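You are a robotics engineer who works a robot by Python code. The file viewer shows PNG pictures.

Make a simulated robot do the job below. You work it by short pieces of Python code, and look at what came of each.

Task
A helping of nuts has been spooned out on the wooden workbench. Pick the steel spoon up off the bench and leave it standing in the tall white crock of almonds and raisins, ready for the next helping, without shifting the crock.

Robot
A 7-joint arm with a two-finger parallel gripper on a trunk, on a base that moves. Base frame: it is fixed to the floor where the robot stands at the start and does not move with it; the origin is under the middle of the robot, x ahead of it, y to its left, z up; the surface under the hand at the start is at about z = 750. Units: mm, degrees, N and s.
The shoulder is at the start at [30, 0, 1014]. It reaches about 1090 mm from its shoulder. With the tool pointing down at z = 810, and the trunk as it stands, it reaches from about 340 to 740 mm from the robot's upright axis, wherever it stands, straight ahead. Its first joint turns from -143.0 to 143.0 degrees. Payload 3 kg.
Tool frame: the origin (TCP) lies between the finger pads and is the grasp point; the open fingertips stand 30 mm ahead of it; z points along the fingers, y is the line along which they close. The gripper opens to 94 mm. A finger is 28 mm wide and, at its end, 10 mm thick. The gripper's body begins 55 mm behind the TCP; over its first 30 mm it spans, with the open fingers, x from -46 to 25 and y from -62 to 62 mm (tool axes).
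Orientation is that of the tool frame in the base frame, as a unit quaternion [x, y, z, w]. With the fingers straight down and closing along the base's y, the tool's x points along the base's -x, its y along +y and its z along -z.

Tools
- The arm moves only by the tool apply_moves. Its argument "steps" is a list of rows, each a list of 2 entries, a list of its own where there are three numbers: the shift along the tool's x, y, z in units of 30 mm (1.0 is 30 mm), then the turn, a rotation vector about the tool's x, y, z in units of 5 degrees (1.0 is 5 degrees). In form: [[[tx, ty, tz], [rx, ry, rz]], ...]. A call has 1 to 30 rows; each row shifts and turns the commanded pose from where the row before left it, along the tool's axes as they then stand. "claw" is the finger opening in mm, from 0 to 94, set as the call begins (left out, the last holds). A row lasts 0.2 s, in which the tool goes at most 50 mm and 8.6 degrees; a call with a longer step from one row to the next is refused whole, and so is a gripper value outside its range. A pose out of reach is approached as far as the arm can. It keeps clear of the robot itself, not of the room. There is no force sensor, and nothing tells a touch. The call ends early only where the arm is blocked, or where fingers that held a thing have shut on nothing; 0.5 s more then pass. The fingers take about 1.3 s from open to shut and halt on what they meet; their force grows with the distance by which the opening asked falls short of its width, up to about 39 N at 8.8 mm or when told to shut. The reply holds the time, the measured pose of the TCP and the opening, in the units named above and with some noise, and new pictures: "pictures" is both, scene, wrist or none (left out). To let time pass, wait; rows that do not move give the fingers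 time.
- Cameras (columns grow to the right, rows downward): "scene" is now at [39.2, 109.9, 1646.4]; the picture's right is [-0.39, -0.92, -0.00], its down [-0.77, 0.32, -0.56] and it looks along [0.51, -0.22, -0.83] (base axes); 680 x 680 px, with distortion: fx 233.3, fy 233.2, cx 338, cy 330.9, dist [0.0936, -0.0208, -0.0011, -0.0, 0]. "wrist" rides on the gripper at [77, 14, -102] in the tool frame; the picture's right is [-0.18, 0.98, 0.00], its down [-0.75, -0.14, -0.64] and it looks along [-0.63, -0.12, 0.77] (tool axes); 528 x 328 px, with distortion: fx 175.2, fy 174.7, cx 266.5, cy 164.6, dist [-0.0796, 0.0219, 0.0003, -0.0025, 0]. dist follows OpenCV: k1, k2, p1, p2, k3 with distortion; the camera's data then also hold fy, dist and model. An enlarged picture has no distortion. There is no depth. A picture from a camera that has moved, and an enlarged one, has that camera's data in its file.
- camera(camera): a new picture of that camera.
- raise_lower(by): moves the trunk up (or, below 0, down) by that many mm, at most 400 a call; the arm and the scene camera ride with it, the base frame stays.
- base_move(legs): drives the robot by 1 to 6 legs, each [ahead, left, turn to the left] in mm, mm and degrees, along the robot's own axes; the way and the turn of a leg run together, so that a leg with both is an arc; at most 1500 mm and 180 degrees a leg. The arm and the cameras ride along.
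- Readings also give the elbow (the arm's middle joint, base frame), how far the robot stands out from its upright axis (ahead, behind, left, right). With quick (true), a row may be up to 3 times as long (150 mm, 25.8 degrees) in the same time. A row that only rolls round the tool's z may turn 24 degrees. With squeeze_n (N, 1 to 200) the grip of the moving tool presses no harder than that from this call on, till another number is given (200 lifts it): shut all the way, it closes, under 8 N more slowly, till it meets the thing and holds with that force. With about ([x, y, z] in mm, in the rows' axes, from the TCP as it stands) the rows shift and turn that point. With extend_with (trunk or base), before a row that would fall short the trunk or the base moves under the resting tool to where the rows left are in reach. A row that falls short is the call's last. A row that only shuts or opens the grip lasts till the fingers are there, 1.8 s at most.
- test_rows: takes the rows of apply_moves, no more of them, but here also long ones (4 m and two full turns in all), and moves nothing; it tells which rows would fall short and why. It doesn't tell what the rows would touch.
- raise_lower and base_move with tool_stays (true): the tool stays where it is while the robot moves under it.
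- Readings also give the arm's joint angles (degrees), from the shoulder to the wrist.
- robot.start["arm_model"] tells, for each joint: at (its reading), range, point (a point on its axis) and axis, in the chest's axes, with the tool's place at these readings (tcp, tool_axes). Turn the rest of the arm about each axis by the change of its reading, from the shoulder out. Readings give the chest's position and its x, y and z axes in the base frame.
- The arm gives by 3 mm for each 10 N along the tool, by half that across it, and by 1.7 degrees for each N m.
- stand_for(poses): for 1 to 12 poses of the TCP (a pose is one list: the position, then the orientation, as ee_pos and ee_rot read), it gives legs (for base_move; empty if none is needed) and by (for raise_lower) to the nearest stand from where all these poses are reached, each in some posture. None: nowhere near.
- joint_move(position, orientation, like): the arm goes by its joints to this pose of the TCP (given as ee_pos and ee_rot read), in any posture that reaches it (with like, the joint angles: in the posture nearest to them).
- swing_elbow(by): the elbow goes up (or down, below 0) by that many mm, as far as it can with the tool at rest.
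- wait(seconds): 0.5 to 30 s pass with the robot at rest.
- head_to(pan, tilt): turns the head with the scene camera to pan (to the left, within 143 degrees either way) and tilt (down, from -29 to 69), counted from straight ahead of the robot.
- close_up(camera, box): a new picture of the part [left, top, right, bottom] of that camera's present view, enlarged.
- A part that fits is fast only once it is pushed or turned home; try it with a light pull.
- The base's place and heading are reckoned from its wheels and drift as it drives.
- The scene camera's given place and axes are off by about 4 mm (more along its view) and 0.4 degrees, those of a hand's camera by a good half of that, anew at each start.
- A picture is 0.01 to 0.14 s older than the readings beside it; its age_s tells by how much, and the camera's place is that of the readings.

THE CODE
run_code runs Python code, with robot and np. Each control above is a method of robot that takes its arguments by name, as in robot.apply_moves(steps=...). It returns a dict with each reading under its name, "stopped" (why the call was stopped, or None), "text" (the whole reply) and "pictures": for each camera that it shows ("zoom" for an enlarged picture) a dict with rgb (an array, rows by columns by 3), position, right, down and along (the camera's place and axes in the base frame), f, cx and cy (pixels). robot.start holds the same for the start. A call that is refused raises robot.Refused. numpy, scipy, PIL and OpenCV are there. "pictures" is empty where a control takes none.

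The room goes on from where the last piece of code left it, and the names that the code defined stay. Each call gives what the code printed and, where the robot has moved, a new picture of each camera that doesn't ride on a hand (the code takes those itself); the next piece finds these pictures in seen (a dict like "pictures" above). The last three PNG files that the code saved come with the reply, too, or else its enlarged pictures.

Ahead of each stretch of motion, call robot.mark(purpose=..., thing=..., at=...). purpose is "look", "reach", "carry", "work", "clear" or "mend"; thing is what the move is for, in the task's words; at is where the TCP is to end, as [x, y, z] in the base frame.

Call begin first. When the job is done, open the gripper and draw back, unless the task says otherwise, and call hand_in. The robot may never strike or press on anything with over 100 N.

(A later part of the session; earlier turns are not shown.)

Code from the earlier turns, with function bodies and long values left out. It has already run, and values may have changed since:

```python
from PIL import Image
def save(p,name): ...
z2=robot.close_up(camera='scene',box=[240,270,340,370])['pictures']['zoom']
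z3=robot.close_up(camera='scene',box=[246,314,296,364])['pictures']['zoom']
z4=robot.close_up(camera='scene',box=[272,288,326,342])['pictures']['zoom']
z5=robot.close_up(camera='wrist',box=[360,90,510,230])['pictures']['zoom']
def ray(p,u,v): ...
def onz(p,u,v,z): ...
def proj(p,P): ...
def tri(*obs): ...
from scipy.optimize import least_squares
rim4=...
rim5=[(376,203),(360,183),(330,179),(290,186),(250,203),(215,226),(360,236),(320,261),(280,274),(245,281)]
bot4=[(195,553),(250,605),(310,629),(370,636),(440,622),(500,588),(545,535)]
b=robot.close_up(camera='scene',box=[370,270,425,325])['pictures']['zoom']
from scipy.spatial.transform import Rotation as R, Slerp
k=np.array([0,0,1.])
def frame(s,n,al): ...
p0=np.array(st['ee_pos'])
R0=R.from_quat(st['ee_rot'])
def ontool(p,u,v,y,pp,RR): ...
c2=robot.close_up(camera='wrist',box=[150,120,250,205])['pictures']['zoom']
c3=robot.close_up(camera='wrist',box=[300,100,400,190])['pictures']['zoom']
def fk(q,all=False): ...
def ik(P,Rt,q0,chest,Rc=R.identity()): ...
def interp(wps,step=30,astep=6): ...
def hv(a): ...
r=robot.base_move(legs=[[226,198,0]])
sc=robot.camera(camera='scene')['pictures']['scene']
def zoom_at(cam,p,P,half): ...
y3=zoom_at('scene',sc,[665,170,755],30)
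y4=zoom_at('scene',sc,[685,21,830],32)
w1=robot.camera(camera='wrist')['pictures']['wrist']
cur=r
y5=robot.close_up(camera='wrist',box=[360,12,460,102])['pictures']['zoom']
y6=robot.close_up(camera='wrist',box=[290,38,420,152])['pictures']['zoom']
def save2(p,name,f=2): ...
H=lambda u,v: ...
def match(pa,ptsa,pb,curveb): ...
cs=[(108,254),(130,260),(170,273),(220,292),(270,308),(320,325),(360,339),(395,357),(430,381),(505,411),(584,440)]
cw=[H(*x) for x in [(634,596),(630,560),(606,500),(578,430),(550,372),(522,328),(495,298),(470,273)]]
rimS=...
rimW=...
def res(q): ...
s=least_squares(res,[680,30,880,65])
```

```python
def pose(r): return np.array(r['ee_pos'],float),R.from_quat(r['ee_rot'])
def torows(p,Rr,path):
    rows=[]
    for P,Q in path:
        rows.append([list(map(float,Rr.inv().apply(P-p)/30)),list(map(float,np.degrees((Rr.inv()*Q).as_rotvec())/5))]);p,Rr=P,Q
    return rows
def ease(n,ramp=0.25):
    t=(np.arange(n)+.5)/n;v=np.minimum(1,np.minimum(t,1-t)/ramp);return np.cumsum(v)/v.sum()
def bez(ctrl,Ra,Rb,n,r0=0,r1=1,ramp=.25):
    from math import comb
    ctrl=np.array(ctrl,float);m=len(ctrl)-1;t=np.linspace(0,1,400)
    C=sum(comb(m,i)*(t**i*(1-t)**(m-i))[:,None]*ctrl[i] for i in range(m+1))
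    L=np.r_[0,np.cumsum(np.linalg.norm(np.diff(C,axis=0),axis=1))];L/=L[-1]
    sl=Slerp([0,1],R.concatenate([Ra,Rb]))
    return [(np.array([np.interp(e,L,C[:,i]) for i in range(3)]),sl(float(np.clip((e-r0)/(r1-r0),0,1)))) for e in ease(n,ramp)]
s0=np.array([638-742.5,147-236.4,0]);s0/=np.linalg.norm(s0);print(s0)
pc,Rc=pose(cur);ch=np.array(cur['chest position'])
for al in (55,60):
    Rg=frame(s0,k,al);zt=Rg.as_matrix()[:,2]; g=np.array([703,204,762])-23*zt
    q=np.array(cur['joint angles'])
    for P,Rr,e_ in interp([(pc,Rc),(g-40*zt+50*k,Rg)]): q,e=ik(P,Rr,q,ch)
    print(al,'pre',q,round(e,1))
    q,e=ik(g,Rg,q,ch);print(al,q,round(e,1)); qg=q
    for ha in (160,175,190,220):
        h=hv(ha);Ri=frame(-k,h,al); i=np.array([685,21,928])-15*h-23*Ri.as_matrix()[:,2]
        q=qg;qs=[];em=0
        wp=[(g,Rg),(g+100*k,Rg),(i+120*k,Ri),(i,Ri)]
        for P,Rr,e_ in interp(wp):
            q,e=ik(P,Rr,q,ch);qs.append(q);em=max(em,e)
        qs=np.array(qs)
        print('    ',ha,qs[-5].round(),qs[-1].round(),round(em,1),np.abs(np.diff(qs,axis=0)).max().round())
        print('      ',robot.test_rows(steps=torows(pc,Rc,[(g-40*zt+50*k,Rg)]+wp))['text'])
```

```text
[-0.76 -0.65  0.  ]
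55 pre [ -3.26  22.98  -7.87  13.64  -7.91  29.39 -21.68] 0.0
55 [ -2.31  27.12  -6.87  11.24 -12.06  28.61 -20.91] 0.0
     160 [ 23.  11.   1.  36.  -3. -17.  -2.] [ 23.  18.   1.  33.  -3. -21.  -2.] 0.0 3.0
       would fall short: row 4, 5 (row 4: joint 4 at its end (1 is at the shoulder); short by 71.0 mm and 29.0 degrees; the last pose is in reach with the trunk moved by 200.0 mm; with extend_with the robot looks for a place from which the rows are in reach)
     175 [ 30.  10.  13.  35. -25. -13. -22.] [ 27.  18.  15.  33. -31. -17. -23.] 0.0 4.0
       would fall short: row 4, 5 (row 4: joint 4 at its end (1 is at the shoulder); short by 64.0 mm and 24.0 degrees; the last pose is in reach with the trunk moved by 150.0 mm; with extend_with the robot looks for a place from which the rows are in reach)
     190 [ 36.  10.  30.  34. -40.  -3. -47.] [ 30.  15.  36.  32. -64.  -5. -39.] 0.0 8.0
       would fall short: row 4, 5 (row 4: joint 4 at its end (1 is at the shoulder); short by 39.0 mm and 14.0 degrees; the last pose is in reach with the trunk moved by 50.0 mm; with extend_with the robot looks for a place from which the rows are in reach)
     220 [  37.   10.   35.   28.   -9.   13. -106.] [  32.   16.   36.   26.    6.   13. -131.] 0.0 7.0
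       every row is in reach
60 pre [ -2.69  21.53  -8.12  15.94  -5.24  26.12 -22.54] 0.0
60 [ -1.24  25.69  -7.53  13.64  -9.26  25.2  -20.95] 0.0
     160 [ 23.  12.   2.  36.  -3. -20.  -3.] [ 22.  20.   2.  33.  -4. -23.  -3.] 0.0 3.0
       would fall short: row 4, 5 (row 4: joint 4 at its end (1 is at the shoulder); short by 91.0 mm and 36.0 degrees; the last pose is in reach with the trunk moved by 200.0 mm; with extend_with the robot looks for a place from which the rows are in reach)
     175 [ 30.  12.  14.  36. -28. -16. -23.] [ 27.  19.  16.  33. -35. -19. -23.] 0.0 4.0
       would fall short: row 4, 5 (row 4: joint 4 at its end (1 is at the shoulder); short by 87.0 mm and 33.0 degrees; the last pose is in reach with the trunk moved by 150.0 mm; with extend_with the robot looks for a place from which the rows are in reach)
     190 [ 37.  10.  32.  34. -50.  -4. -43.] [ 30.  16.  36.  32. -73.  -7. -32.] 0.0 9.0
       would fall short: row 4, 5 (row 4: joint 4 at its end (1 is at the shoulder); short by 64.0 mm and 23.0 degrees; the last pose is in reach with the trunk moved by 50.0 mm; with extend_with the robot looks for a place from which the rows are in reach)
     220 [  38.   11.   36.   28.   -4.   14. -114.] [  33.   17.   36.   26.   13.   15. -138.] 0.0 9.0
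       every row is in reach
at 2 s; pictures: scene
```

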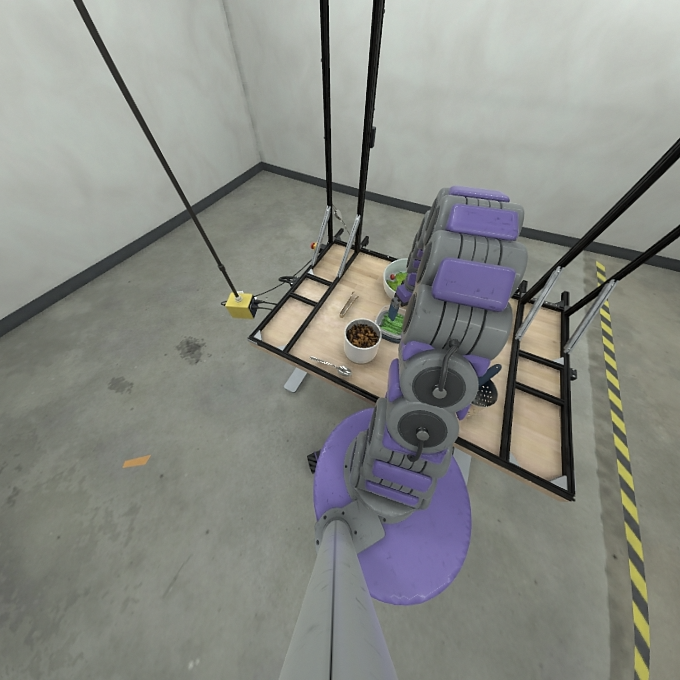

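```python
al=57
Rg=frame(s0,k,al);zt=Rg.as_matrix()[:,2]; g=np.array([703,204,762])-23*zt
pre=g-45*zt+25*k
pathA=bez([pc,[pre[0]-10,pre[1]-20,1010],pre],Rc,Rg,14)
q=np.array(cur['joint angles'])
for P,Rr in pathA: q,e=ik(P,Rr,q,ch);print(P,q,round(e,1))
qg,e=ik(g,Rg,q,ch)
for ha in (220,230,240,250,120):
    h=hv(ha);Ri=frame(-k,h,al); i=np.array([685,21,928])-23*Ri.as_matrix()[:,2]
    wp=[(g,Rg),(g+100*k,Rg),(i+130*k,Ri),(i-15*k,Ri)]
    q=qg;qs=[];em=0
    for P,Rr,e_ in interp(wp):
        q,e=ik(P,Rr,q,ch);qs.append(q);em=max(em,e)
    print(ha,qs[-6].round(),qs[-1].round(),round(em,1),'cam',i+Ri.apply([77,14,-102]),(fk(q,True)[2]+ch)[[3,5]].round().tolist())
    print('      ',robot.test_rows(steps=torows(pc,Rc,pathA+wp))['text'])
```

```text
[ 636.12 -106.38 1025.61] [ 37.49  10.88   0.66  24.62  -1.95  16.47 -37.12] 0.0
[ 640.68  -89.55 1024.57] [ 35.4   10.81  -0.01  24.9   -1.95  16.42 -35.91] 0.0
[ 648.28  -61.53 1022.28] [ 31.78  10.77  -1.08  25.25  -1.85  16.47 -33.94] 0.0
[ 658.92  -22.44 1017.71] [ 26.54  10.91  -2.48  25.47  -1.55  16.8  -31.27] 0.0
[ 669.54   16.38 1011.24] [ 21.26  11.29  -3.74  25.37  -1.16  17.41 -28.78] 0.0
[ 680.11   54.75 1002.4 ] [ 16.1   11.91  -4.85  24.95  -0.77  18.29 -26.51] 0.0
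[690.55  92.33 990.56] [ 11.27  12.81  -5.81  24.18  -0.46  19.42 -24.51] 0.0
[700.72 128.52 974.85] [  6.93  14.02  -6.63  23.04  -0.35  20.76 -22.79] 0.0
[710.37 162.25 954.15] [  3.24  15.58  -7.32  21.52  -0.63  22.28 -21.4 ] 0.0
[719.   191.57 927.29] [  0.38  17.54  -7.82  19.57  -1.57  23.96 -20.42] 0.0
[725.89 213.7  893.9 ] [ -1.61  19.94  -8.02  17.18  -3.56  25.79 -20.13] 0.0
[729.34 223.73 866.83] [ -2.56  21.92  -7.89  15.19  -5.76  27.21 -20.59] 0.0
[730.77 227.28 849.79] [ -3.02  23.22  -7.68  13.87  -7.42  28.12 -21.26] 0.0
[731.14 228.08 844.03] [ -3.16  23.67  -7.59  13.39  -8.02  28.44 -21.55] 0.0
220 [  39.   10.   36.   29.  -10.   14. -107.] [  34.   17.   36.   25.    9.   14. -137.] 0.0 cam [563.57 -62.62 931.5 ] [[384.0, -113.0, 1233.0], [545.0, -96.0, 1032.0]]
       every row is in reach
230 [  37.   10.   32.   26.   -2.   18. -115.] [  28.   17.   36.   23.    4.   19. -134.] 0.0 cam [579.93 -82.43 931.5 ] [[412.0, -99.0, 1237.0], [568.0, -119.0, 1032.0]]
       every row is in reach
240 [  34.   11.   28.   24.    4.   23. -121.] [  26.   18.   31.   21.    9.   23. -137.] 0.0 cam [599.49 -99.11 931.5 ] [[450.0, -92.0, 1242.0], [594.0, -137.0, 1032.0]]
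       every row is in reach
250 [  31.   12.   25.   22.    8.   27. -127.] [  25.   19.   26.   19.   14.   27. -140.] 0.0 cam [ 621.65 -112.13  931.5 ] [[486.0, -82.0, 1240.0], [623.0, -151.0, 1032.0]]
       every row is in reach
120 [  3.   9. -36.  34.  58.   1.  42.] [ 12.  16. -36.  32.  88.  -5.  22.] 0.1 cam [623.74 155.11 931.5 ] [[565.0, 317.0, 1248.0], [594.0, 179.0, 1032.0]]
       would fall short: row 17, 18 (row 17: joint 4 at its end (1 is at the shoulder); short by 29.0 mm and 14.0 degrees; another posture of the arm reaches the last pose; with extend_with the robot looks for a place from which the rows are in reach)
at 2 s; pictures: scene
```

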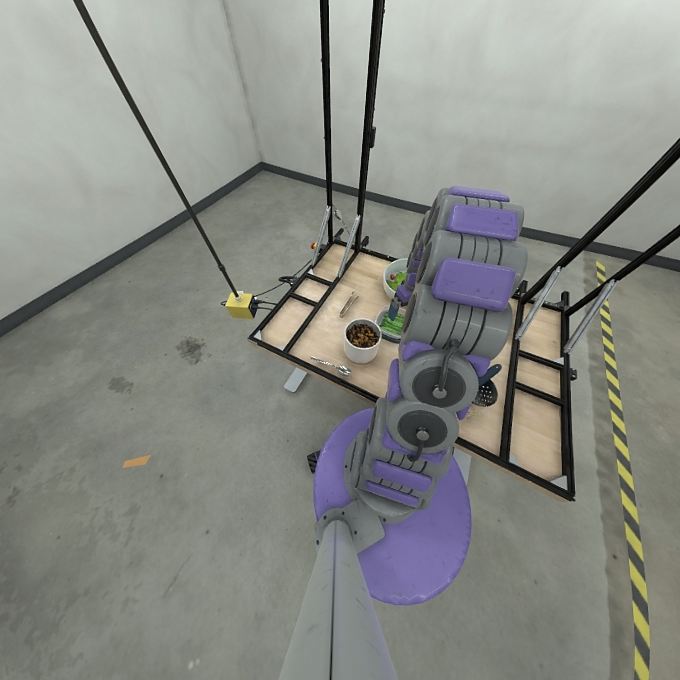

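```python
robot.mark(purpose='reach',thing='steel spoon',at=list(map(float,g)))
cur=robot.apply_moves(steps=torows(pc,Rc,pathA),claw=32)
print(cur['text']);print(pre,Rg.as_quat().round(3).tolist())
w2=robot.camera(camera='wrist')['pictures']['wrist']; save2(w2,'w2.png')
x5=robot.close_up(camera='wrist',box=[160,0,370,180])['pictures']['zoom'];save2(x5,'x5.png')
```

```text
clock: 6.3
ee_pos: [730.7, 229.0, 844.5]
ee_rot: [-0.33, 0.9, -0.101, -0.265]
gripper_width: 31.5
joint angles: [8.4, 23.1, -17.7, 15.3, 1.3, 25.7, -19.4]
elbow: [690.5, 289.8, 1230.8]
joints allow a turn about the tool's z of: [190.0, -160.0]
trunk travel left (down, up): [-106.0, 284.0]
robot x, y, heading: [218.6, 197.0, -0.1]
stands out: [658.0, 280.0, 262.0, 250.0]
chest position: [224.6, 199.5, 1097.7]
chest axes: [[1.0, -0.0058, -0.0029], [0.0058, 1.0, -0.0011], [0.0029, 0.0011, 1.0]]
head pan, tilt: [-22.8, 56.0]
[731.14 228.08 844.03] [-0.332, 0.899, -0.098, -0.266]
at 6 s; pictures: scene, w2.png, x5.png
```

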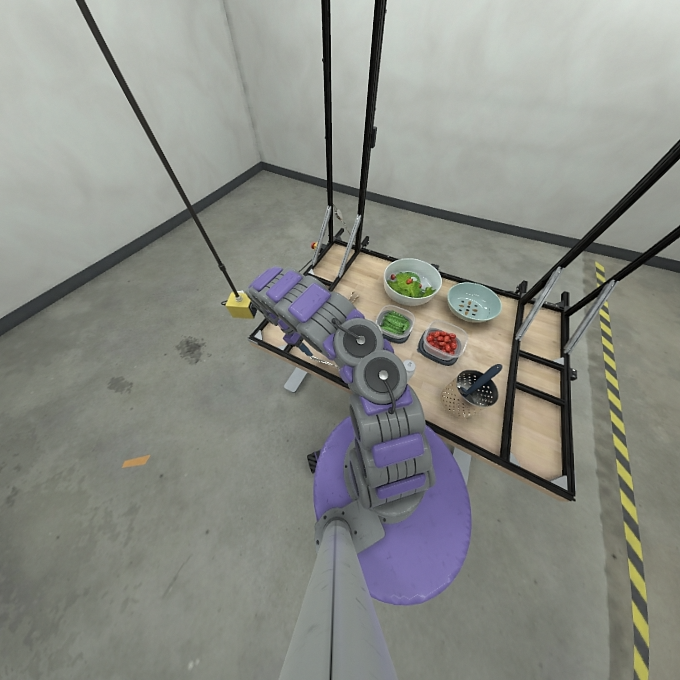

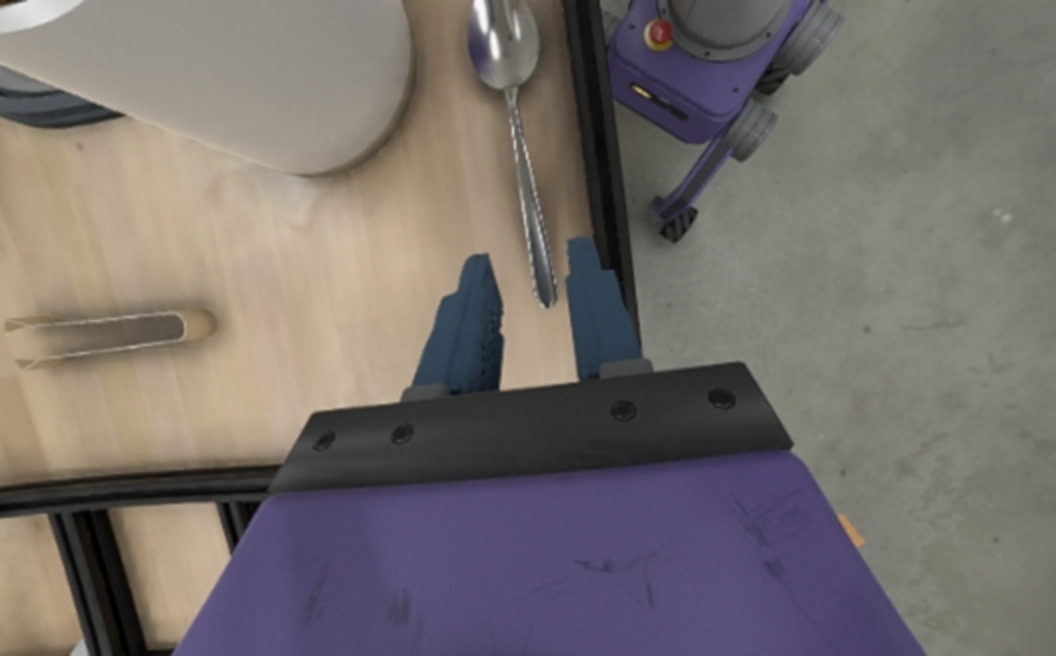

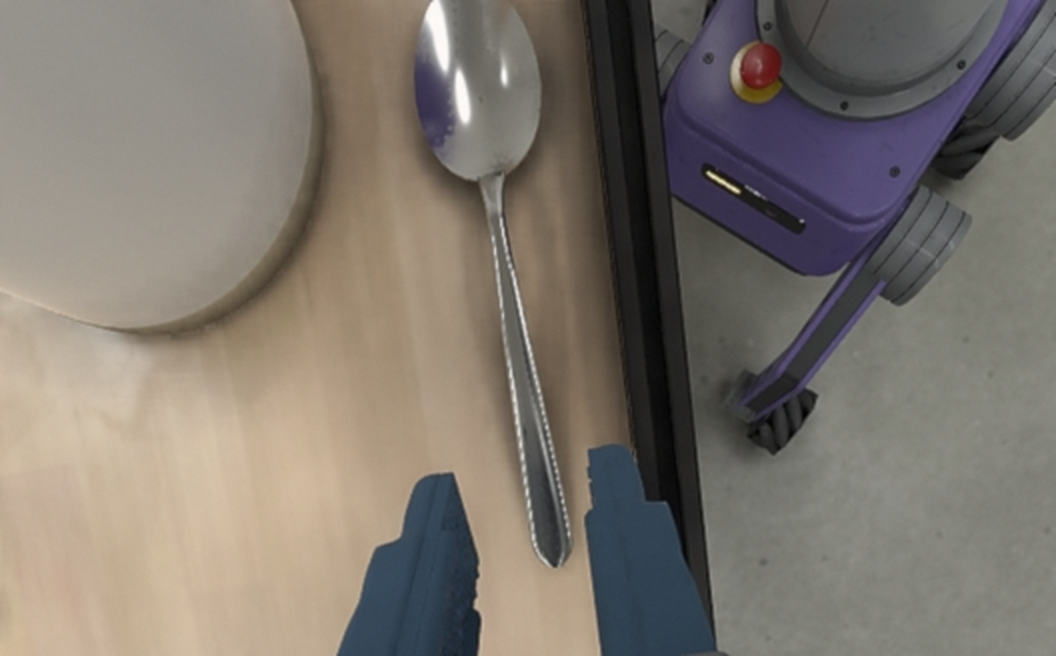

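```python
print('end',tri((x5,*H(555,567)),(y5,*H(634,596))), tri((x5,*H(555,567)),(y3,108,254)))
print('neck',tri((x5,*H(492,176)),(y5,*H(470,273))), tri((x5,*H(492,176)),(y3,430,381)))
cx=[H(*x) for x in [(555,567),(550,530),(540,470),(528,400),(517,340),(506,280),(498,230),(492,176)]]
prof=match(y5,cw,x5,cx);print(prof)
for z in (745,750,755):
    print(z,[onz(x5,*H(*uv),z)[:2]@[.643,-.765] for uv in [(580,0),(633,440)]],[onz(y5,*H(*uv),z)[:2]@[.643,-.765] for uv in [(537,0),(838,655)]])
    pts=np.array([onz(x5,*H(*uv),z) for uv in [(300,25),(326,120),(311,205),(270,280),(210,322),(150,333)]])
    q=least_squares(lambda q:np.hypot(pts[:,0]-q[0],pts[:,1]-q[1])-q[2],[680,30,60]);print(z,q.x)
for l,r_,z in [((529,530),(571,526),753),((521,470),(558,466),759),((512,400),(543,396),765),((504,340),(529,337),770),((497,280),(516,278),774)]:
    print(onz(x5,*H(*l),z),np.linalg.norm(onz(x5,*H(*l),z)-onz(x5,*H(*r_),z)))
pc,Rc=pose(cur)
print(proj(x5,[pc+Rc.apply([13,-15.75,30]),pc+Rc.apply([13,15.75,30])])*2+.5)
x6=robot.close_up(camera='wrist',box=[60,40,260,260])['pictures']['zoom'];save2(x6,'x6.png')
x3=zoom_at('scene',seen['scene'],[700,200,790],40);save(x3,'x3.png')
```

```text
end (array([737.06, 229.69, 748.95]), [2.0839846269954374, 2.08398462699561]) (array([735.2 , 234.  , 753.07]), [3.423681762249553, 3.423681762249581])
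neck (array([634.53, 143.3 , 759.66]), [0.8883091159055416, 0.8883091159055856]) (array([635.44, 147.1 , 764.75]), [1.1964283114427026, 1.1964283114427279])
[[737.06 229.69 748.95]
 [727.3  224.   748.03]
 [704.66 204.88 753.92]
 [680.26 183.76 761.37]
 [662.21 167.79 765.36]
 [649.98 157.14 764.69]
 [642.26 150.46 760.71]
 [635.97 144.97 756.34]]
745 [np.float64(260.27546783669163), np.float64(261.34248068624584)] [np.float64(259.3501668114481), np.float64(263.2069363814624)]
745 [678.67  12.07  71.5 ]
750 [np.float64(260.6989270409804), np.float64(261.74250965668404)] [np.float64(261.6223033830257), np.float64(265.42868401170205)]
750 [679.46  16.97  69.93]
755 [np.float64(261.12238624526907), np.float64(262.1425386271222)] [np.float64(263.8944399546034), np.float64(267.6504316419417)]
755 [680.25  21.87  68.36]
[728.21 215.21 753.  ] 15.572688390721925
[711.25 202.27 759.  ] 13.2285260102642
[692.93 188.36 765.  ] 10.669898650173666
[678.47 177.29 770.  ] 8.313376798189557
[664.66 167.02 774.  ] 6.129814820976572
[[458.18 469.71]
 [585.34 447.64]]
at 6 s; pictures: x6.png, x3.png
```

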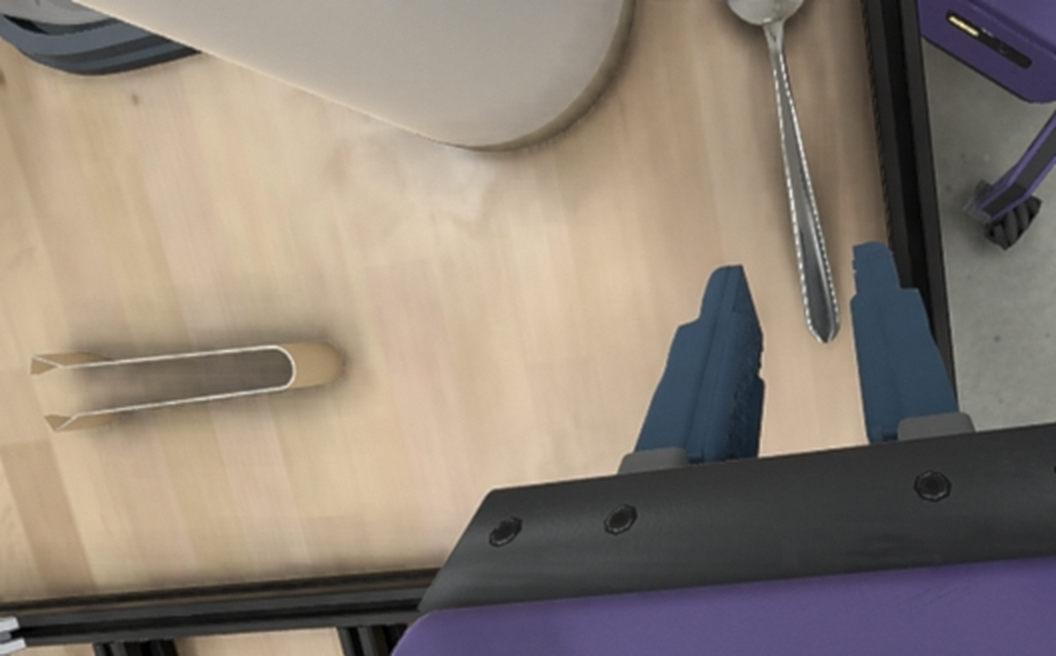

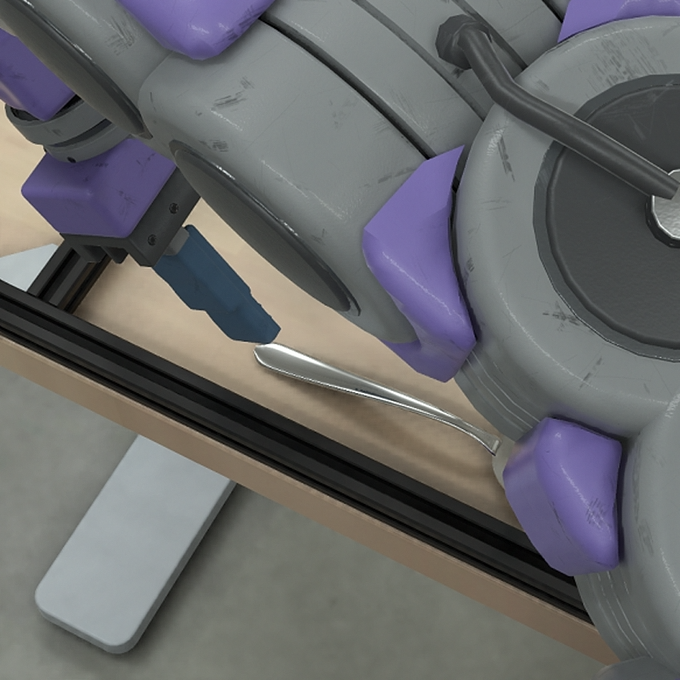

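```python
p1,R1=pose(r);p2,R2=pose(cur)
def adj(p,e,dr=None):
    B=np.stack([p['right'],p['down'],p['along']],1)
    o=p['position']+B@e[:3];B=B@R.from_rotvec(np.radians(e[3:6])).as_matrix()
    if dr is not None:
        Z=R.from_rotvec([0,0,np.radians(dr[2])]).as_matrix();o=Z@o+[dr[0],dr[1],0];B=Z@B
    q=dict(p);q.update(position=o,right=B[:,0],down=B[:,1],along=B[:,2]);return q
cams=dict(z2=(z2,'s',0),z3=(z3,'s',0),z4=(z4,'s',0),z5=(z5,'w',0),y3=(y3,'s',1),y4=(y4,'s',1),x3=(x3,'s',1),y5=(y5,'w',1),y6=(y6,'w',1),x5=(x5,'w',1),b=(b,'s',1),c2=(c2,'w',1),c3=(c3,'w',1))
pts={'end':[('z3',95,250),('z5',364,164),('y3',108,253),('y5',*H(634,595)),('x5',*H(555,567)),('x3',254,351)],
'neckR':[('z3',419,391),('y3',426,390),('y5',*H(486,257)),('x5',*H(504,173)),('x3',494,453)],
'neckL':[('z3',434,370),('y3',433,371),('y5',*H(454,288)),('x5',*H(479,179)),('x3',500,439)],
'noz':[('z2',628,414),('z5',316,94)]}
for i,(c_,a_,b_) in enumerate([((245,340),(285,350),(622,345)),((263,381),(312,390),(634,268)),((438,276),(450,286),(373,388)),((370,325),(398,335),(482,328)),((324,279),(351,291),(510,405)),((191,330),(231,338),(658,378))]):
    pts['nut%d'%i]=[('z4',*c_),('y4',*a_),('y6',*H(*b_))]
known=[('b',302,625,p0+R0.apply([13.3,47.1,29.5])),('b',272,633,p0+R0.apply([13,56.5,29.5])),('b',227,568,p0+R0.apply([-13,56.5,29.5])),
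('x3',234,341,p2+R2.apply([-13,25.2,29.5])),('x3',270,344,p2+R2.apply([13,25.2,29.5])),
('c2',304,51,p0+R0.apply([13.3,-47.6,29.5])),('c2',344,144,p0+R0.apply([-13.3,-47.6,29.5])),('c3',156,57,p0+R0.apply([13.3,47.6,29.5])),('c3',153,158,p0+R0.apply([-13.3,47.6,29.5])),
('x5',*H(453,473),p2+R2.apply([13.3,-16.3,29.5])),('x5',*H(589,449),p2+R2.apply([13.3,16.3,29.5]))]
names=list(pts)
def mk(x): return {n:adj(p,x[:6] if t=='s' else x[6:12],x[12:15] if ps==0 else None) for n,(p,t,ps) in cams.items()}
def rr(cam,u_,v_,P,sig):
    o,d=ray(cam,u_,v_);v=P-o;return (v-d*(v@d))/(sig+0.0008*np.linalg.norm(v))
def res(x):
    C=mk(x);o=[x[:3]/[3,3,5],x[3:6]/.3,x[6:9]/[1.8,1.8,3],x[9:12]/.2,x[12:15]/[3,3,.3]]
    for i,n in enumerate(names):
        for cn,u_,v_ in pts[n]: o.append(rr(C[cn],u_,v_,x[19+3*i:22+3*i],1.2 if 'nut' in n else .4))
    for cn,u_,v_,P in known:o.append(rr(C[cn],u_,v_,P,.7))
    for cn,pp in (('z4',rim4),('z5',rim5),('y4',rimS),('y6',rimW)):
        o.append([(np.linalg.norm(onz(C[cn],*uv,x[17])[:2]-x[15:17])-x[18])/1.8 for uv in pp])
    return np.concatenate(o)
x0=np.r_[np.zeros(15),685,20,880,73,np.concatenate([tri(*[(cams[cn][0],u_,v_) for cn,u_,v_ in pts[n]])[0] for n in names])]
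S=least_squares(res,x0);X=S.x;sd=np.sqrt(np.diag(np.linalg.inv(S.jac.T@S.jac)))
print(X[:6],X[6:12],X[12:15],'crock',X[15:19],'cost',S.cost,len(S.fun))
for i,n in enumerate(names):print(n,X[19+3*i:22+3*i],sd[19+3*i:22+3*i])
C=mk(X)
print(match(C['y5'],cw,C['x5'],cx));print(match(C['y3'],cs[:9],C['y5'],cw))
for z in (742,746,750):
    print(z,[onz(C['x5'],*H(*uv),z)[:2]@[.643,-.765] for uv in [(580,0),(633,440)]],[onz(C['y5'],*H(*uv),z)[:2]@[.643,-.765] for uv in [(537,0),(838,655)]])
    print('  foot radius',np.array([np.linalg.norm(onz(C['x5'],*H(*uv),z)[:2]-X[15:17]) for uv in [(326,120),(311,205),(270,280),(210,322),(150,333)]]),np.array([np.linalg.norm(onz(C['z4'],*uv,z)[:2]-X[15:17]) for uv in bot4]))
```

```text
[ 1.05 -0.15 -3.11 -0.08  0.37  0.18] [-0.03 -0.74 -1.95  0.1  -0.01 -0.21] [ 0.18 -0.09  0.05] crock [678.51  16.32 885.67  72.55] cost 18.373576648035062 210
end [734.61 230.1  748.74] [0.69 0.6  1.67]
neckR [629.41 145.   760.44] [0.59 0.66 1.28]
neckL [635.12 138.82 760.66] [0.59 0.66 1.28]
noz [490.18 -65.79 921.45] [1.28 1.31 1.5 ]
nut0 [669.47  50.01 863.74] [1.74 1.22 2.8 ]
nut1 [649.44  48.92 864.36] [1.63 1.21 2.76]
nut2 [667.95 -18.11 866.56] [1.97 1.13 3.32]
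nut3 [656.39   9.92 867.23] [1.77 1.16 3.02]
nut4 [678.18  18.61 871.11] [1.88 1.17 2.98]
nut5 [683.71  64.94 859.39] [1.79 1.24 2.78]
[[734.87 229.48 748.65]
 [721.71 219.9  752.83]
 [699.02 200.37 759.54]
 [675.27 179.69 766.68]
 [657.47 163.91 770.7 ]
 [645.52 153.69 769.65]
 [637.97 147.2  765.55]
 [632.13 142.17 760.41]]
[[735.49 230.87 745.91]
 [727.55 224.43 750.11]
 [713.76 212.99 755.33]
 [696.94 199.06 759.09]
 [681.03 185.1  764.18]
 [665.49 171.39 768.1 ]
 [653.52 160.5  770.33]
 [642.8  151.27 768.27]
 [632.04 142.05 761.09]]
742 [np.float64(260.23323709890633), np.float64(260.82159054561635)] [np.float64(256.01504461985326), np.float64(259.5507913104553)]
  foot radius [65.95 62.59 63.31 65.02 67.73] [70.28 65.02 62.78 62.73 63.02 64.1  66.38]
746 [np.float64(260.5602972850692), np.float64(261.13852989068573)] [np.float64(257.8339086894422), np.float64(261.33308397536223)]
  foot radius [67.5  65.11 65.98 67.   68.6 ] [70.4  66.4  64.92 65.25 65.54 66.2  67.61]
750 [np.float64(260.88735747123206), np.float64(261.45546923575506)] [np.float64(259.6527727590311), np.float64(263.1153766402692)]
  foot radius [69.15 67.66 68.65 69.05 69.61] [70.64 67.86 67.1  67.77 68.07 68.33 68.92]
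at 6 s; pictures: none, as the robot has not moved
```

```python
E=X[19:22];N=(X[22:25]+X[25:28])/2
s0=N-E;s0[2]=0;s0/=np.linalg.norm(s0)
Rg=frame(s0,k,al);zt=Rg.as_matrix()[:,2]
G=E+60*s0;G[2]=762;g=G-25*zt;print(g)
robot.mark(purpose='reach',thing='steel spoon',at=list(map(float,g)))
pc,Rc=pose(cur)
cur=robot.apply_moves(steps=torows(pc,Rc,bez([pc,g],Rc,Rg,6,ramp=.4)),claw=26)
print(cur['text'])
pc,Rc=pose(cur)
v1=robot.close_up(camera='wrist',box=[160,0,370,180])['pictures']['zoom'];save2(v1,'v1.png')
v2=zoom_at('scene',seen['scene'],[690,190,775],28);save(v2,'v2.png')
```

```text
[699.47 199.82 782.97]
clock: 7.8
ee_pos: [699.6, 199.5, 781.9]
ee_rot: [-0.336, 0.898, -0.098, -0.267]
gripper_width: 25.7
joint angles: [10.0, 24.6, -17.8, 17.4, -0.8, 21.7, -18.9]
elbow: [692.6, 274.8, 1188.4]
joints allow a turn about the tool's z of: [190.0, -160.0]
trunk travel left (down, up): [-106.0, 284.0]
robot x, y, heading: [218.6, 197.0, -0.1]
stands out: [630.0, 280.0, 262.0, 250.0]
chest position: [224.5, 199.4, 1097.8]
chest axes: [[1.0, -0.0057, -0.0029], [0.0057, 1.0, -0.0011], [0.0029, 0.001, 1.0]]
head pan, tilt: [-22.8, 56.0]
at 8 s; pictures: scene, v1.png, v2.png
```

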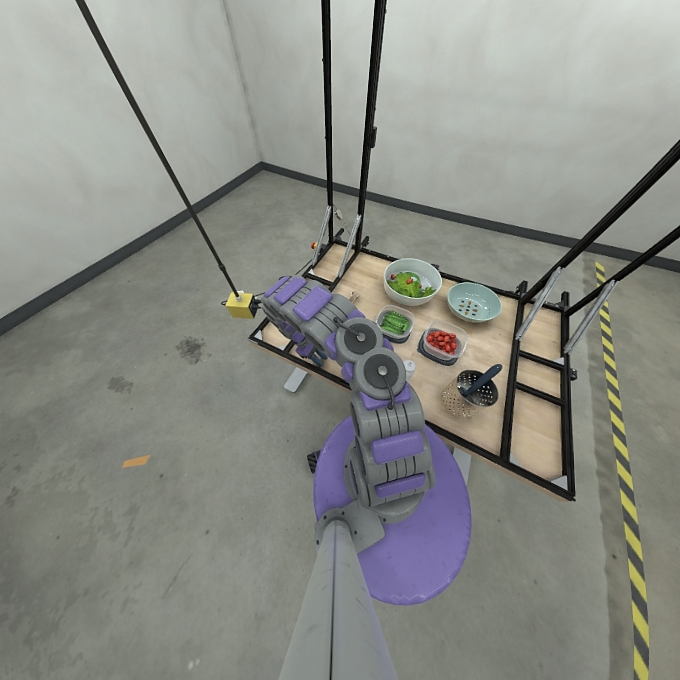

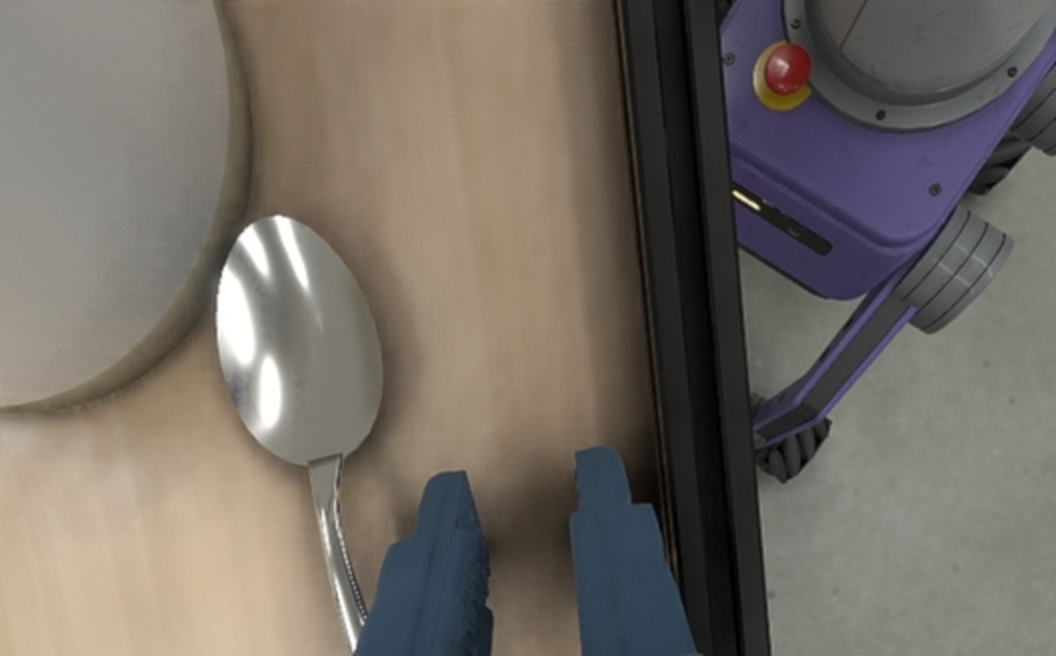

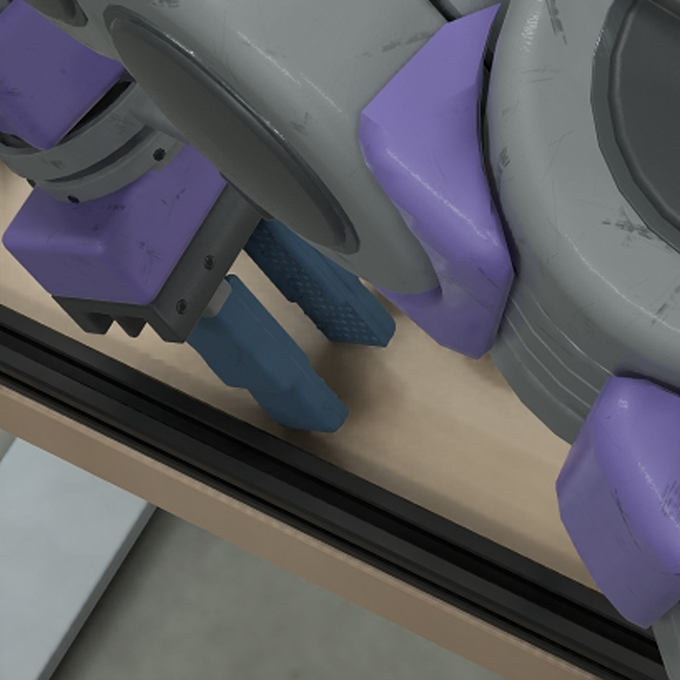

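```python
w3=robot.camera(camera='wrist')['pictures']['wrist']; save2(w3,'w3.png')
v3=robot.close_up(camera='wrist',box=[150,50,300,210])['pictures']['zoom'];save2(v3,'v3.png')
v4=zoom_at('scene',seen['scene'],[740,170,775],70);save(v4,'v4.png')
W=lambda p:adj(p,X[6:12]);Sc=lambda p:adj(p,X[:6])
print('neck',onz(W(v1),*H(325,459),760.5),'width',np.linalg.norm(onz(W(v1),*H(307,462),760.5)-onz(W(v1),*H(343,455),760.5)))
print('tip',onz(W(v1),*H(276,215),760),'handle',onz(W(v1),*H(352,615),770))
print('foot radius',np.array([np.linalg.norm(onz(W(v1),*H(*uv),748)[:2]-X[15:17]) for uv in [(251,130),(238,230),(195,315),(130,375),(40,410)]]))
```

```text
neck [704.14 138.62 760.5 ] width 9.950164394719149
tip [658.95  98.08 760.  ] handle [732.49 167.76 770.  ]
foot radius [67.68 66.93 66.51 67.12 70.4 ]
at 8 s; pictures: w3.png, v3.png, v4.png
```

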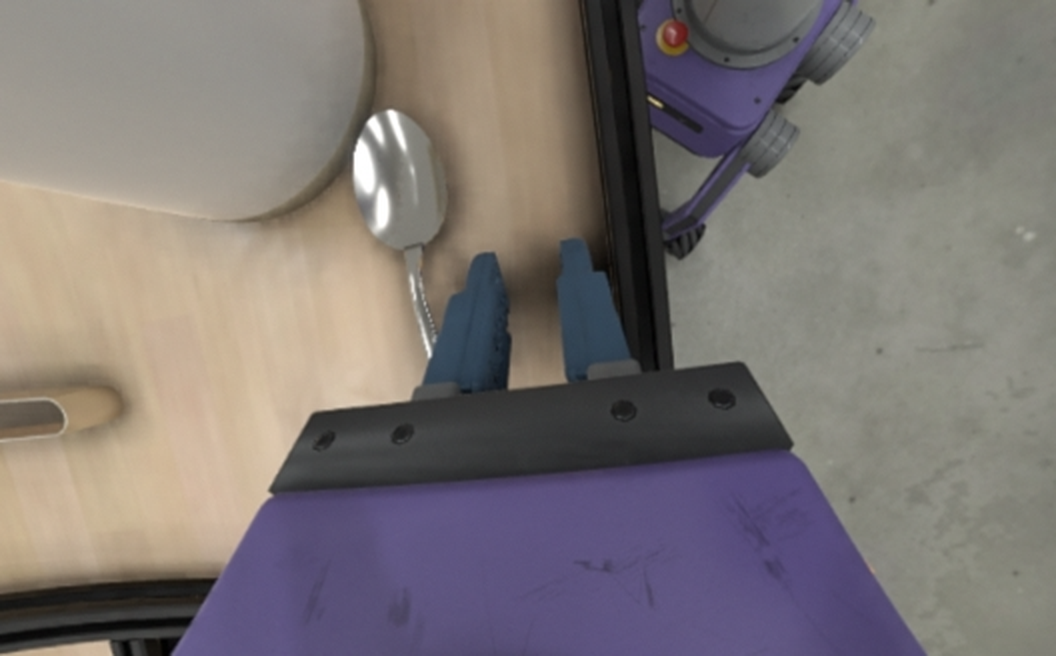

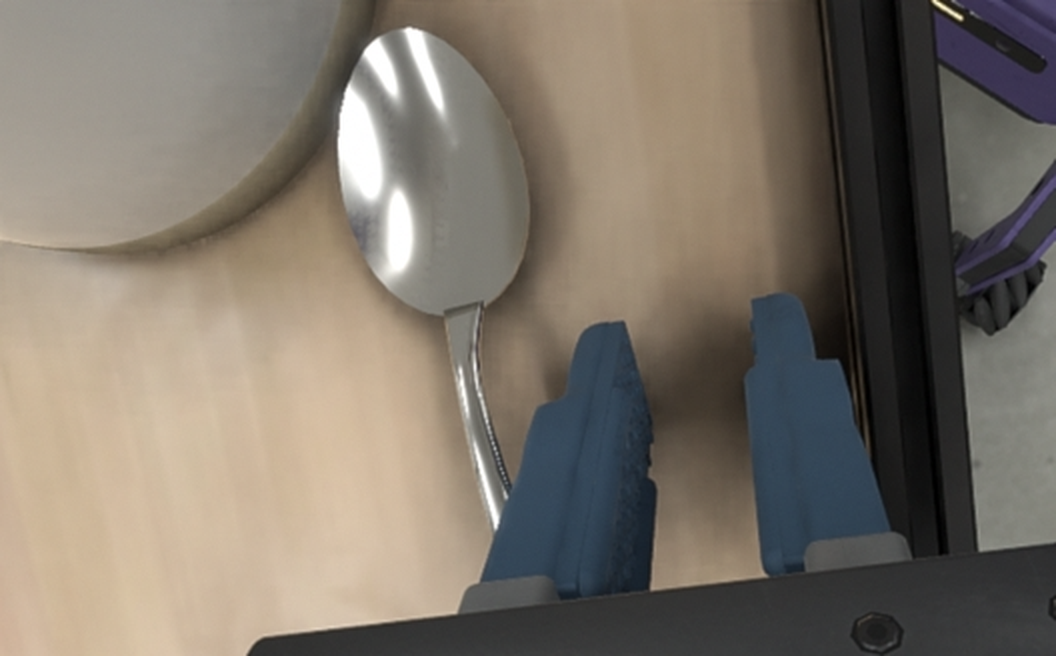

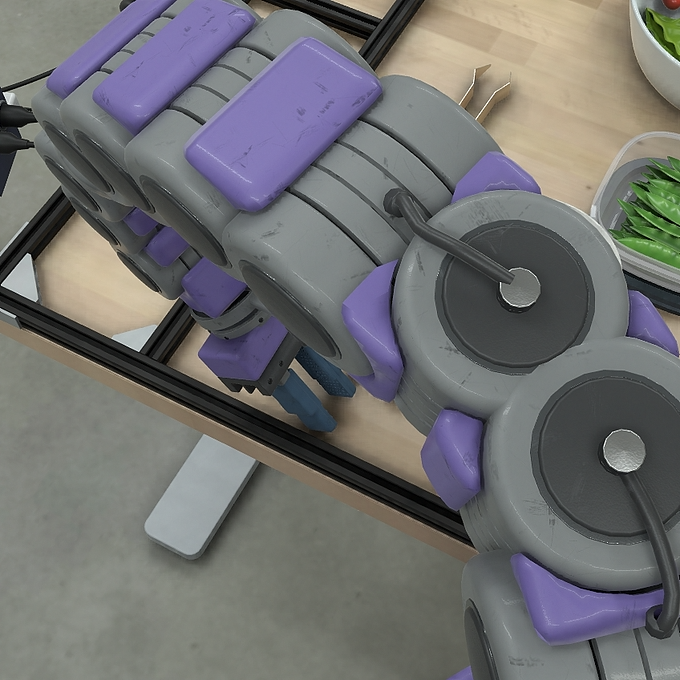

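```python
s1=-hv(43.5);G=np.array([704.1,138.6,762])-75*s1
cc=np.array([X[15],X[16],0])
for a_ in (57,61,64,67,70):
    Rg=frame(s1,k,a_);zt=Rg.as_matrix()[:,2];g=G-23.5*zt;pre=g-42*zt
    path=bez([pc,pc+[8,8,55],pre],Rc,Rg,6,ramp=.4)
    h=hv(242);Ri=frame(-k,h,a_); i=cc+918*k-23*Ri.as_matrix()[:,2]
    wp=[(g,Rg),(g+[0,15,60],Rg),(g+150*k,Rg),(i+130*k,Ri),(i,Ri)]
    print(a_,g,ik(g,Rg,np.array(cur['joint angles']),np.array(cur['chest position'])),robot.test_rows(steps=torows(pc,Rc,path+wp))['text'])
```

```text
57 [767.79 199.04 781.71] (array([ -7.08,  31.02,  -1.1 ,   3.06, -18.26,  33.7 , -33.77]), np.float64(6.511773218032867)) every row is in reach
61 [766.77 198.07 782.55] (array([ -0.96,  29.38,  -4.84,   5.79, -14.91,  31.18, -30.62]), np.float64(0.08009924218627207)) every row is in reach
64 [765.98 197.32 783.12] (array([  3.76,  27.9 ,  -8.1 ,   8.2 , -11.43,  28.63, -28.43]), np.float64(0.03434512370895495)) every row is in reach
67 [765.16 196.55 783.63] (array([  6.81,  26.87, -10.26,   9.82,  -8.24,  26.55, -27.74]), np.float64(0.020985118094698635)) every row is in reach
70 [764.33 195.76 784.08] (array([  9.16,  26.02, -11.95,  11.14,  -5.13,  24.65, -27.81]), np.float64(0.01356696347551007)) every row is in reach
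at 8 s; pictures: scene
```

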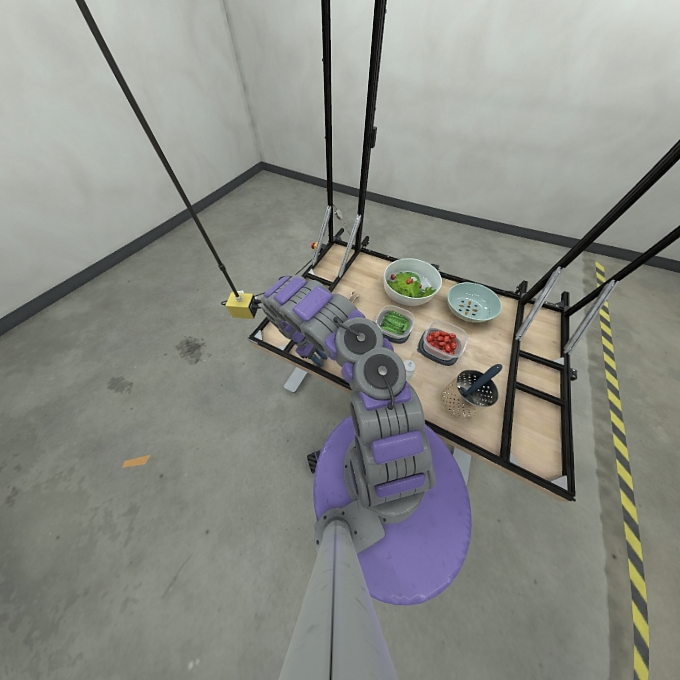

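```python
al=64
Rg=frame(s1,k,al);zt=Rg.as_matrix()[:,2];g=G-23.5*zt;pre=g-42*zt
path=bez([pc,pc+[8,8,55],pre],Rc,Rg,6,ramp=.4)
robot.mark(purpose='mend',thing='steel spoon',at=list(map(float,g)))
cur=robot.apply_moves(steps=torows(pc,Rc,path),claw=34)
print(cur['text']);pc,Rc=pose(cur);print(pre)
u1=robot.close_up(camera='wrist',box=[160,10,370,200])['pictures']['zoom'];save2(u1,'u1.png')
```

```text
clock: 9.4
ee_pos: [779.0, 210.4, 821.0]
ee_rot: [-0.36, 0.905, -0.083, -0.212]
gripper_width: 33.6
joint angles: [11.1, 24.8, -16.0, 13.5, -2.7, 24.5, -24.2]
elbow: [711.9, 256.6, 1210.4]
joints allow a turn about the tool's z of: [200.0, -150.0]
trunk travel left (down, up): [-106.0, 284.0]
robot x, y, heading: [218.6, 197.0, -0.1]
stands out: [685.0, 280.0, 262.0, 250.0]
chest position: [224.7, 199.2, 1097.7]
chest axes: [[1.0, -0.0057, -0.003], [0.0057, 1.0, -0.0009], [0.003, 0.0009, 1.0]]
head pan, tilt: [-22.8, 56.0]
[779.33 209.99 820.87]
at 9 s; pictures: scene, u1.png
```

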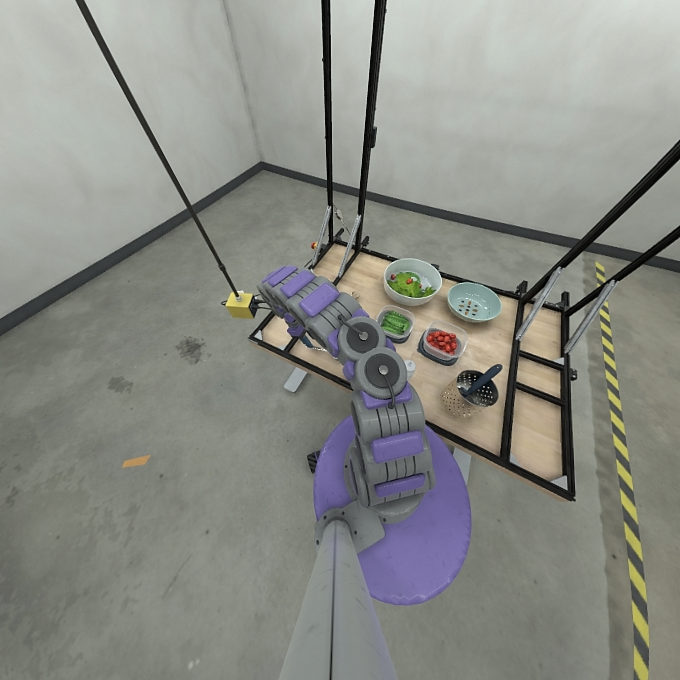

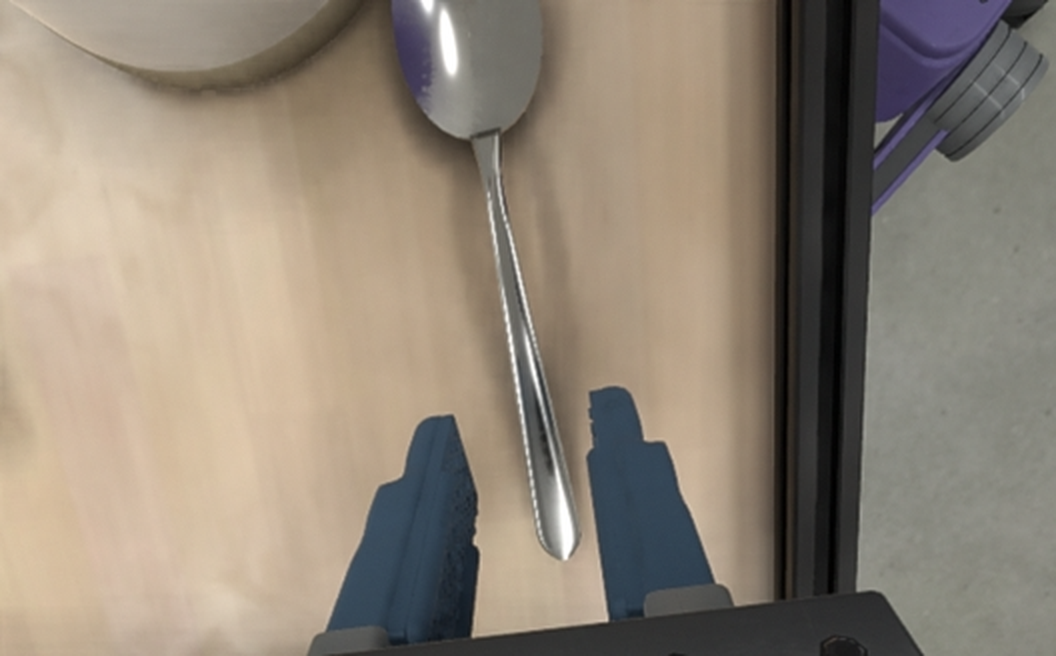

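```python
print('neck',tri((W(u1),*H(485,133)),(W(v1),*H(325,459))))
N=onz(W(u1),*H(485,133),760.5);E=onz(W(u1),*H(564,560),748.7);print(N,E,np.linalg.norm((N-E)[:2]))
s1=N-E;s1[2]=0;s1/=np.linalg.norm(s1);print(np.degrees(np.arctan2(-s1[1],-s1[0])))
G=E+60*s1;G[2]=762
Rg=frame(s1,k,al);zt=Rg.as_matrix()[:,2];g=G-23.5*zt;print(g)
assert np.linalg.norm(g-[766,197.3,783.1])<6
robot.mark(purpose='reach',thing='steel spoon',at=list(map(float,g)))
cur=robot.apply_moves(steps=torows(pc,Rc,bez([pc,g],Rc,Rg,4,ramp=.4)))
print(cur['text']);pc,Rc=pose(cur)
u2=robot.close_up(camera='wrist',box=[160,0,370,180])['pictures']['zoom'];save2(u2,'u2.png')
```

```text
neck (array([704.6 , 136.76, 756.93]), [0.25702194140547785, 0.2570219414055099])
[705.42 137.75 760.5 ] [802.55 232.87 748.7 ] 135.95134325629223
44.40068212250928
[767.04 198.1  783.12]
clock: 10.5
ee_pos: [769.0, 198.4, 784.7]
ee_rot: [-0.368, 0.902, -0.085, -0.208]
gripper_width: 33.6
joint angles: [11.9, 25.7, -16.1, 14.3, -4.8, 22.3, -23.6]
elbow: [709.5, 252.2, 1183.9]
joints allow a turn about the tool's z of: [200.0, -150.0]
trunk travel left (down, up): [-106.0, 284.0]
robot x, y, heading: [218.6, 197.0, -0.1]
stands out: [673.0, 280.0, 262.0, 250.0]
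chest position: [224.7, 199.2, 1097.7]
chest axes: [[1.0, -0.0058, -0.003], [0.0057, 1.0, -0.0009], [0.003, 0.0008, 1.0]]
head pan, tilt: [-22.8, 56.0]
at 11 s; pictures: scene, u2.png
```

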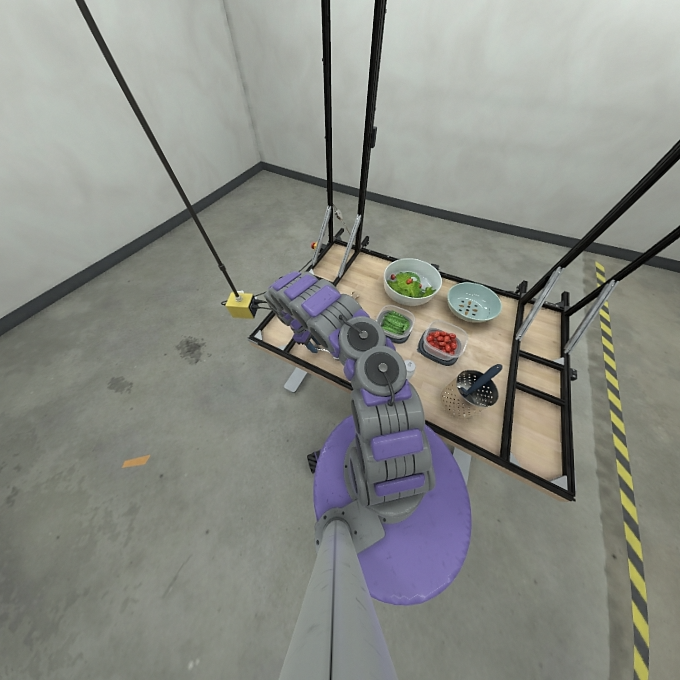

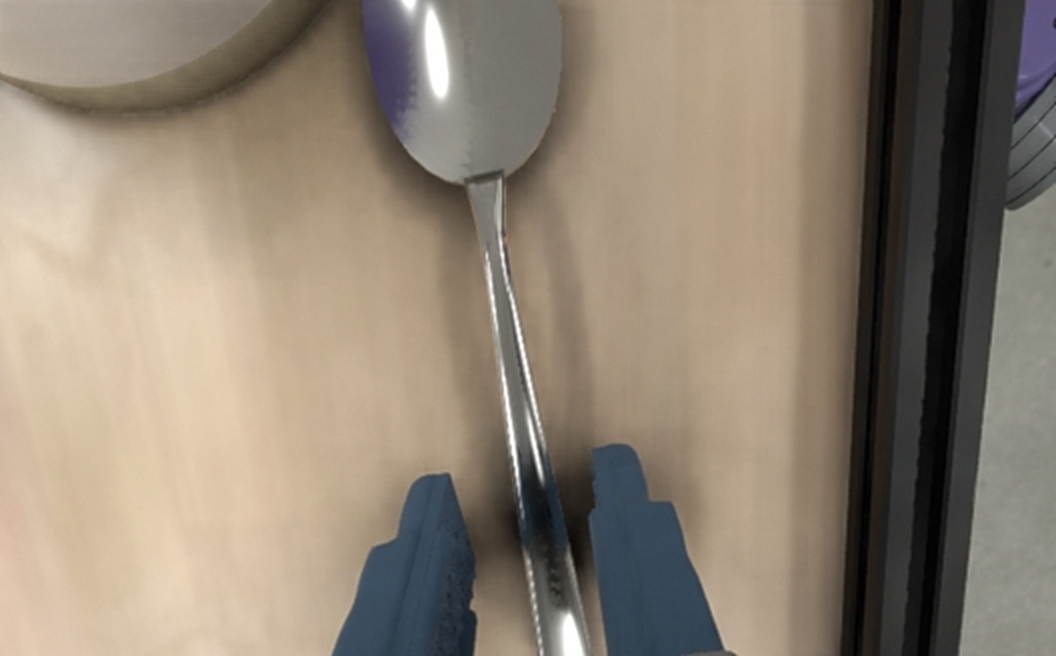

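```python
print('neck',tri((W(u2),*H(485,177)),(W(v1),*H(325,459))),tri((W(u2),*H(485,177)),(W(u1),*H(485,133))))
for uv,z in [((485,177),759),((530,470),765),((556,600),760)]:
    print(Rc.inv().apply(onz(W(u2),*H(*uv),z)-pc))
g2=g.copy();g2[2]=782
rows=torows(pc,Rc,[(g2,Rc)])+[[[0,0,0],[0,0,0]]]*4
cur=robot.apply_moves(steps=rows,claw=0)
print(cur['text']);pc,Rc=pose(cur)
u3=robot.close_up(camera='wrist',box=[160,0,370,180])['pictures']['zoom'];save2(u3,'u3.png')
u4=zoom_at('scene',seen['scene'],[760,190,770],28);save(u4,'u4.png')
```

```text
neck (array([704.6 , 137.97, 757.84]), [0.49933321420557597, 0.4993332142055266]) (array([709.05, 143.79, 775.39]), [0.7812848367638109, 0.781284836763809])
[67.26  2.23 61.36]
[11.69  2.17 27.61]
[-20.91   3.    17.29]
clock: 11.6
ee_pos: [768.6, 196.9, 782.9]
ee_rot: [-0.368, 0.902, -0.085, -0.208]
gripper_width: 11.0
joint angles: [11.9, 25.7, -16.1, 14.4, -4.8, 22.2, -23.5]
elbow: [708.4, 251.1, 1183.1]
joints allow a turn about the tool's z of: [190.0, -150.0]
trunk travel left (down, up): [-106.0, 284.0]
robot x, y, heading: [218.6, 197.0, -0.1]
stands out: [672.0, 280.0, 262.0, 250.0]
chest position: [224.3, 199.4, 1097.8]
chest axes: [[1.0, -0.0058, -0.0027], [0.0058, 1.0, -0.0011], [0.0027, 0.001, 1.0]]
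head pan, tilt: [-22.8, 56.0]
at 12 s; pictures: scene, u3.png, u4.png
```

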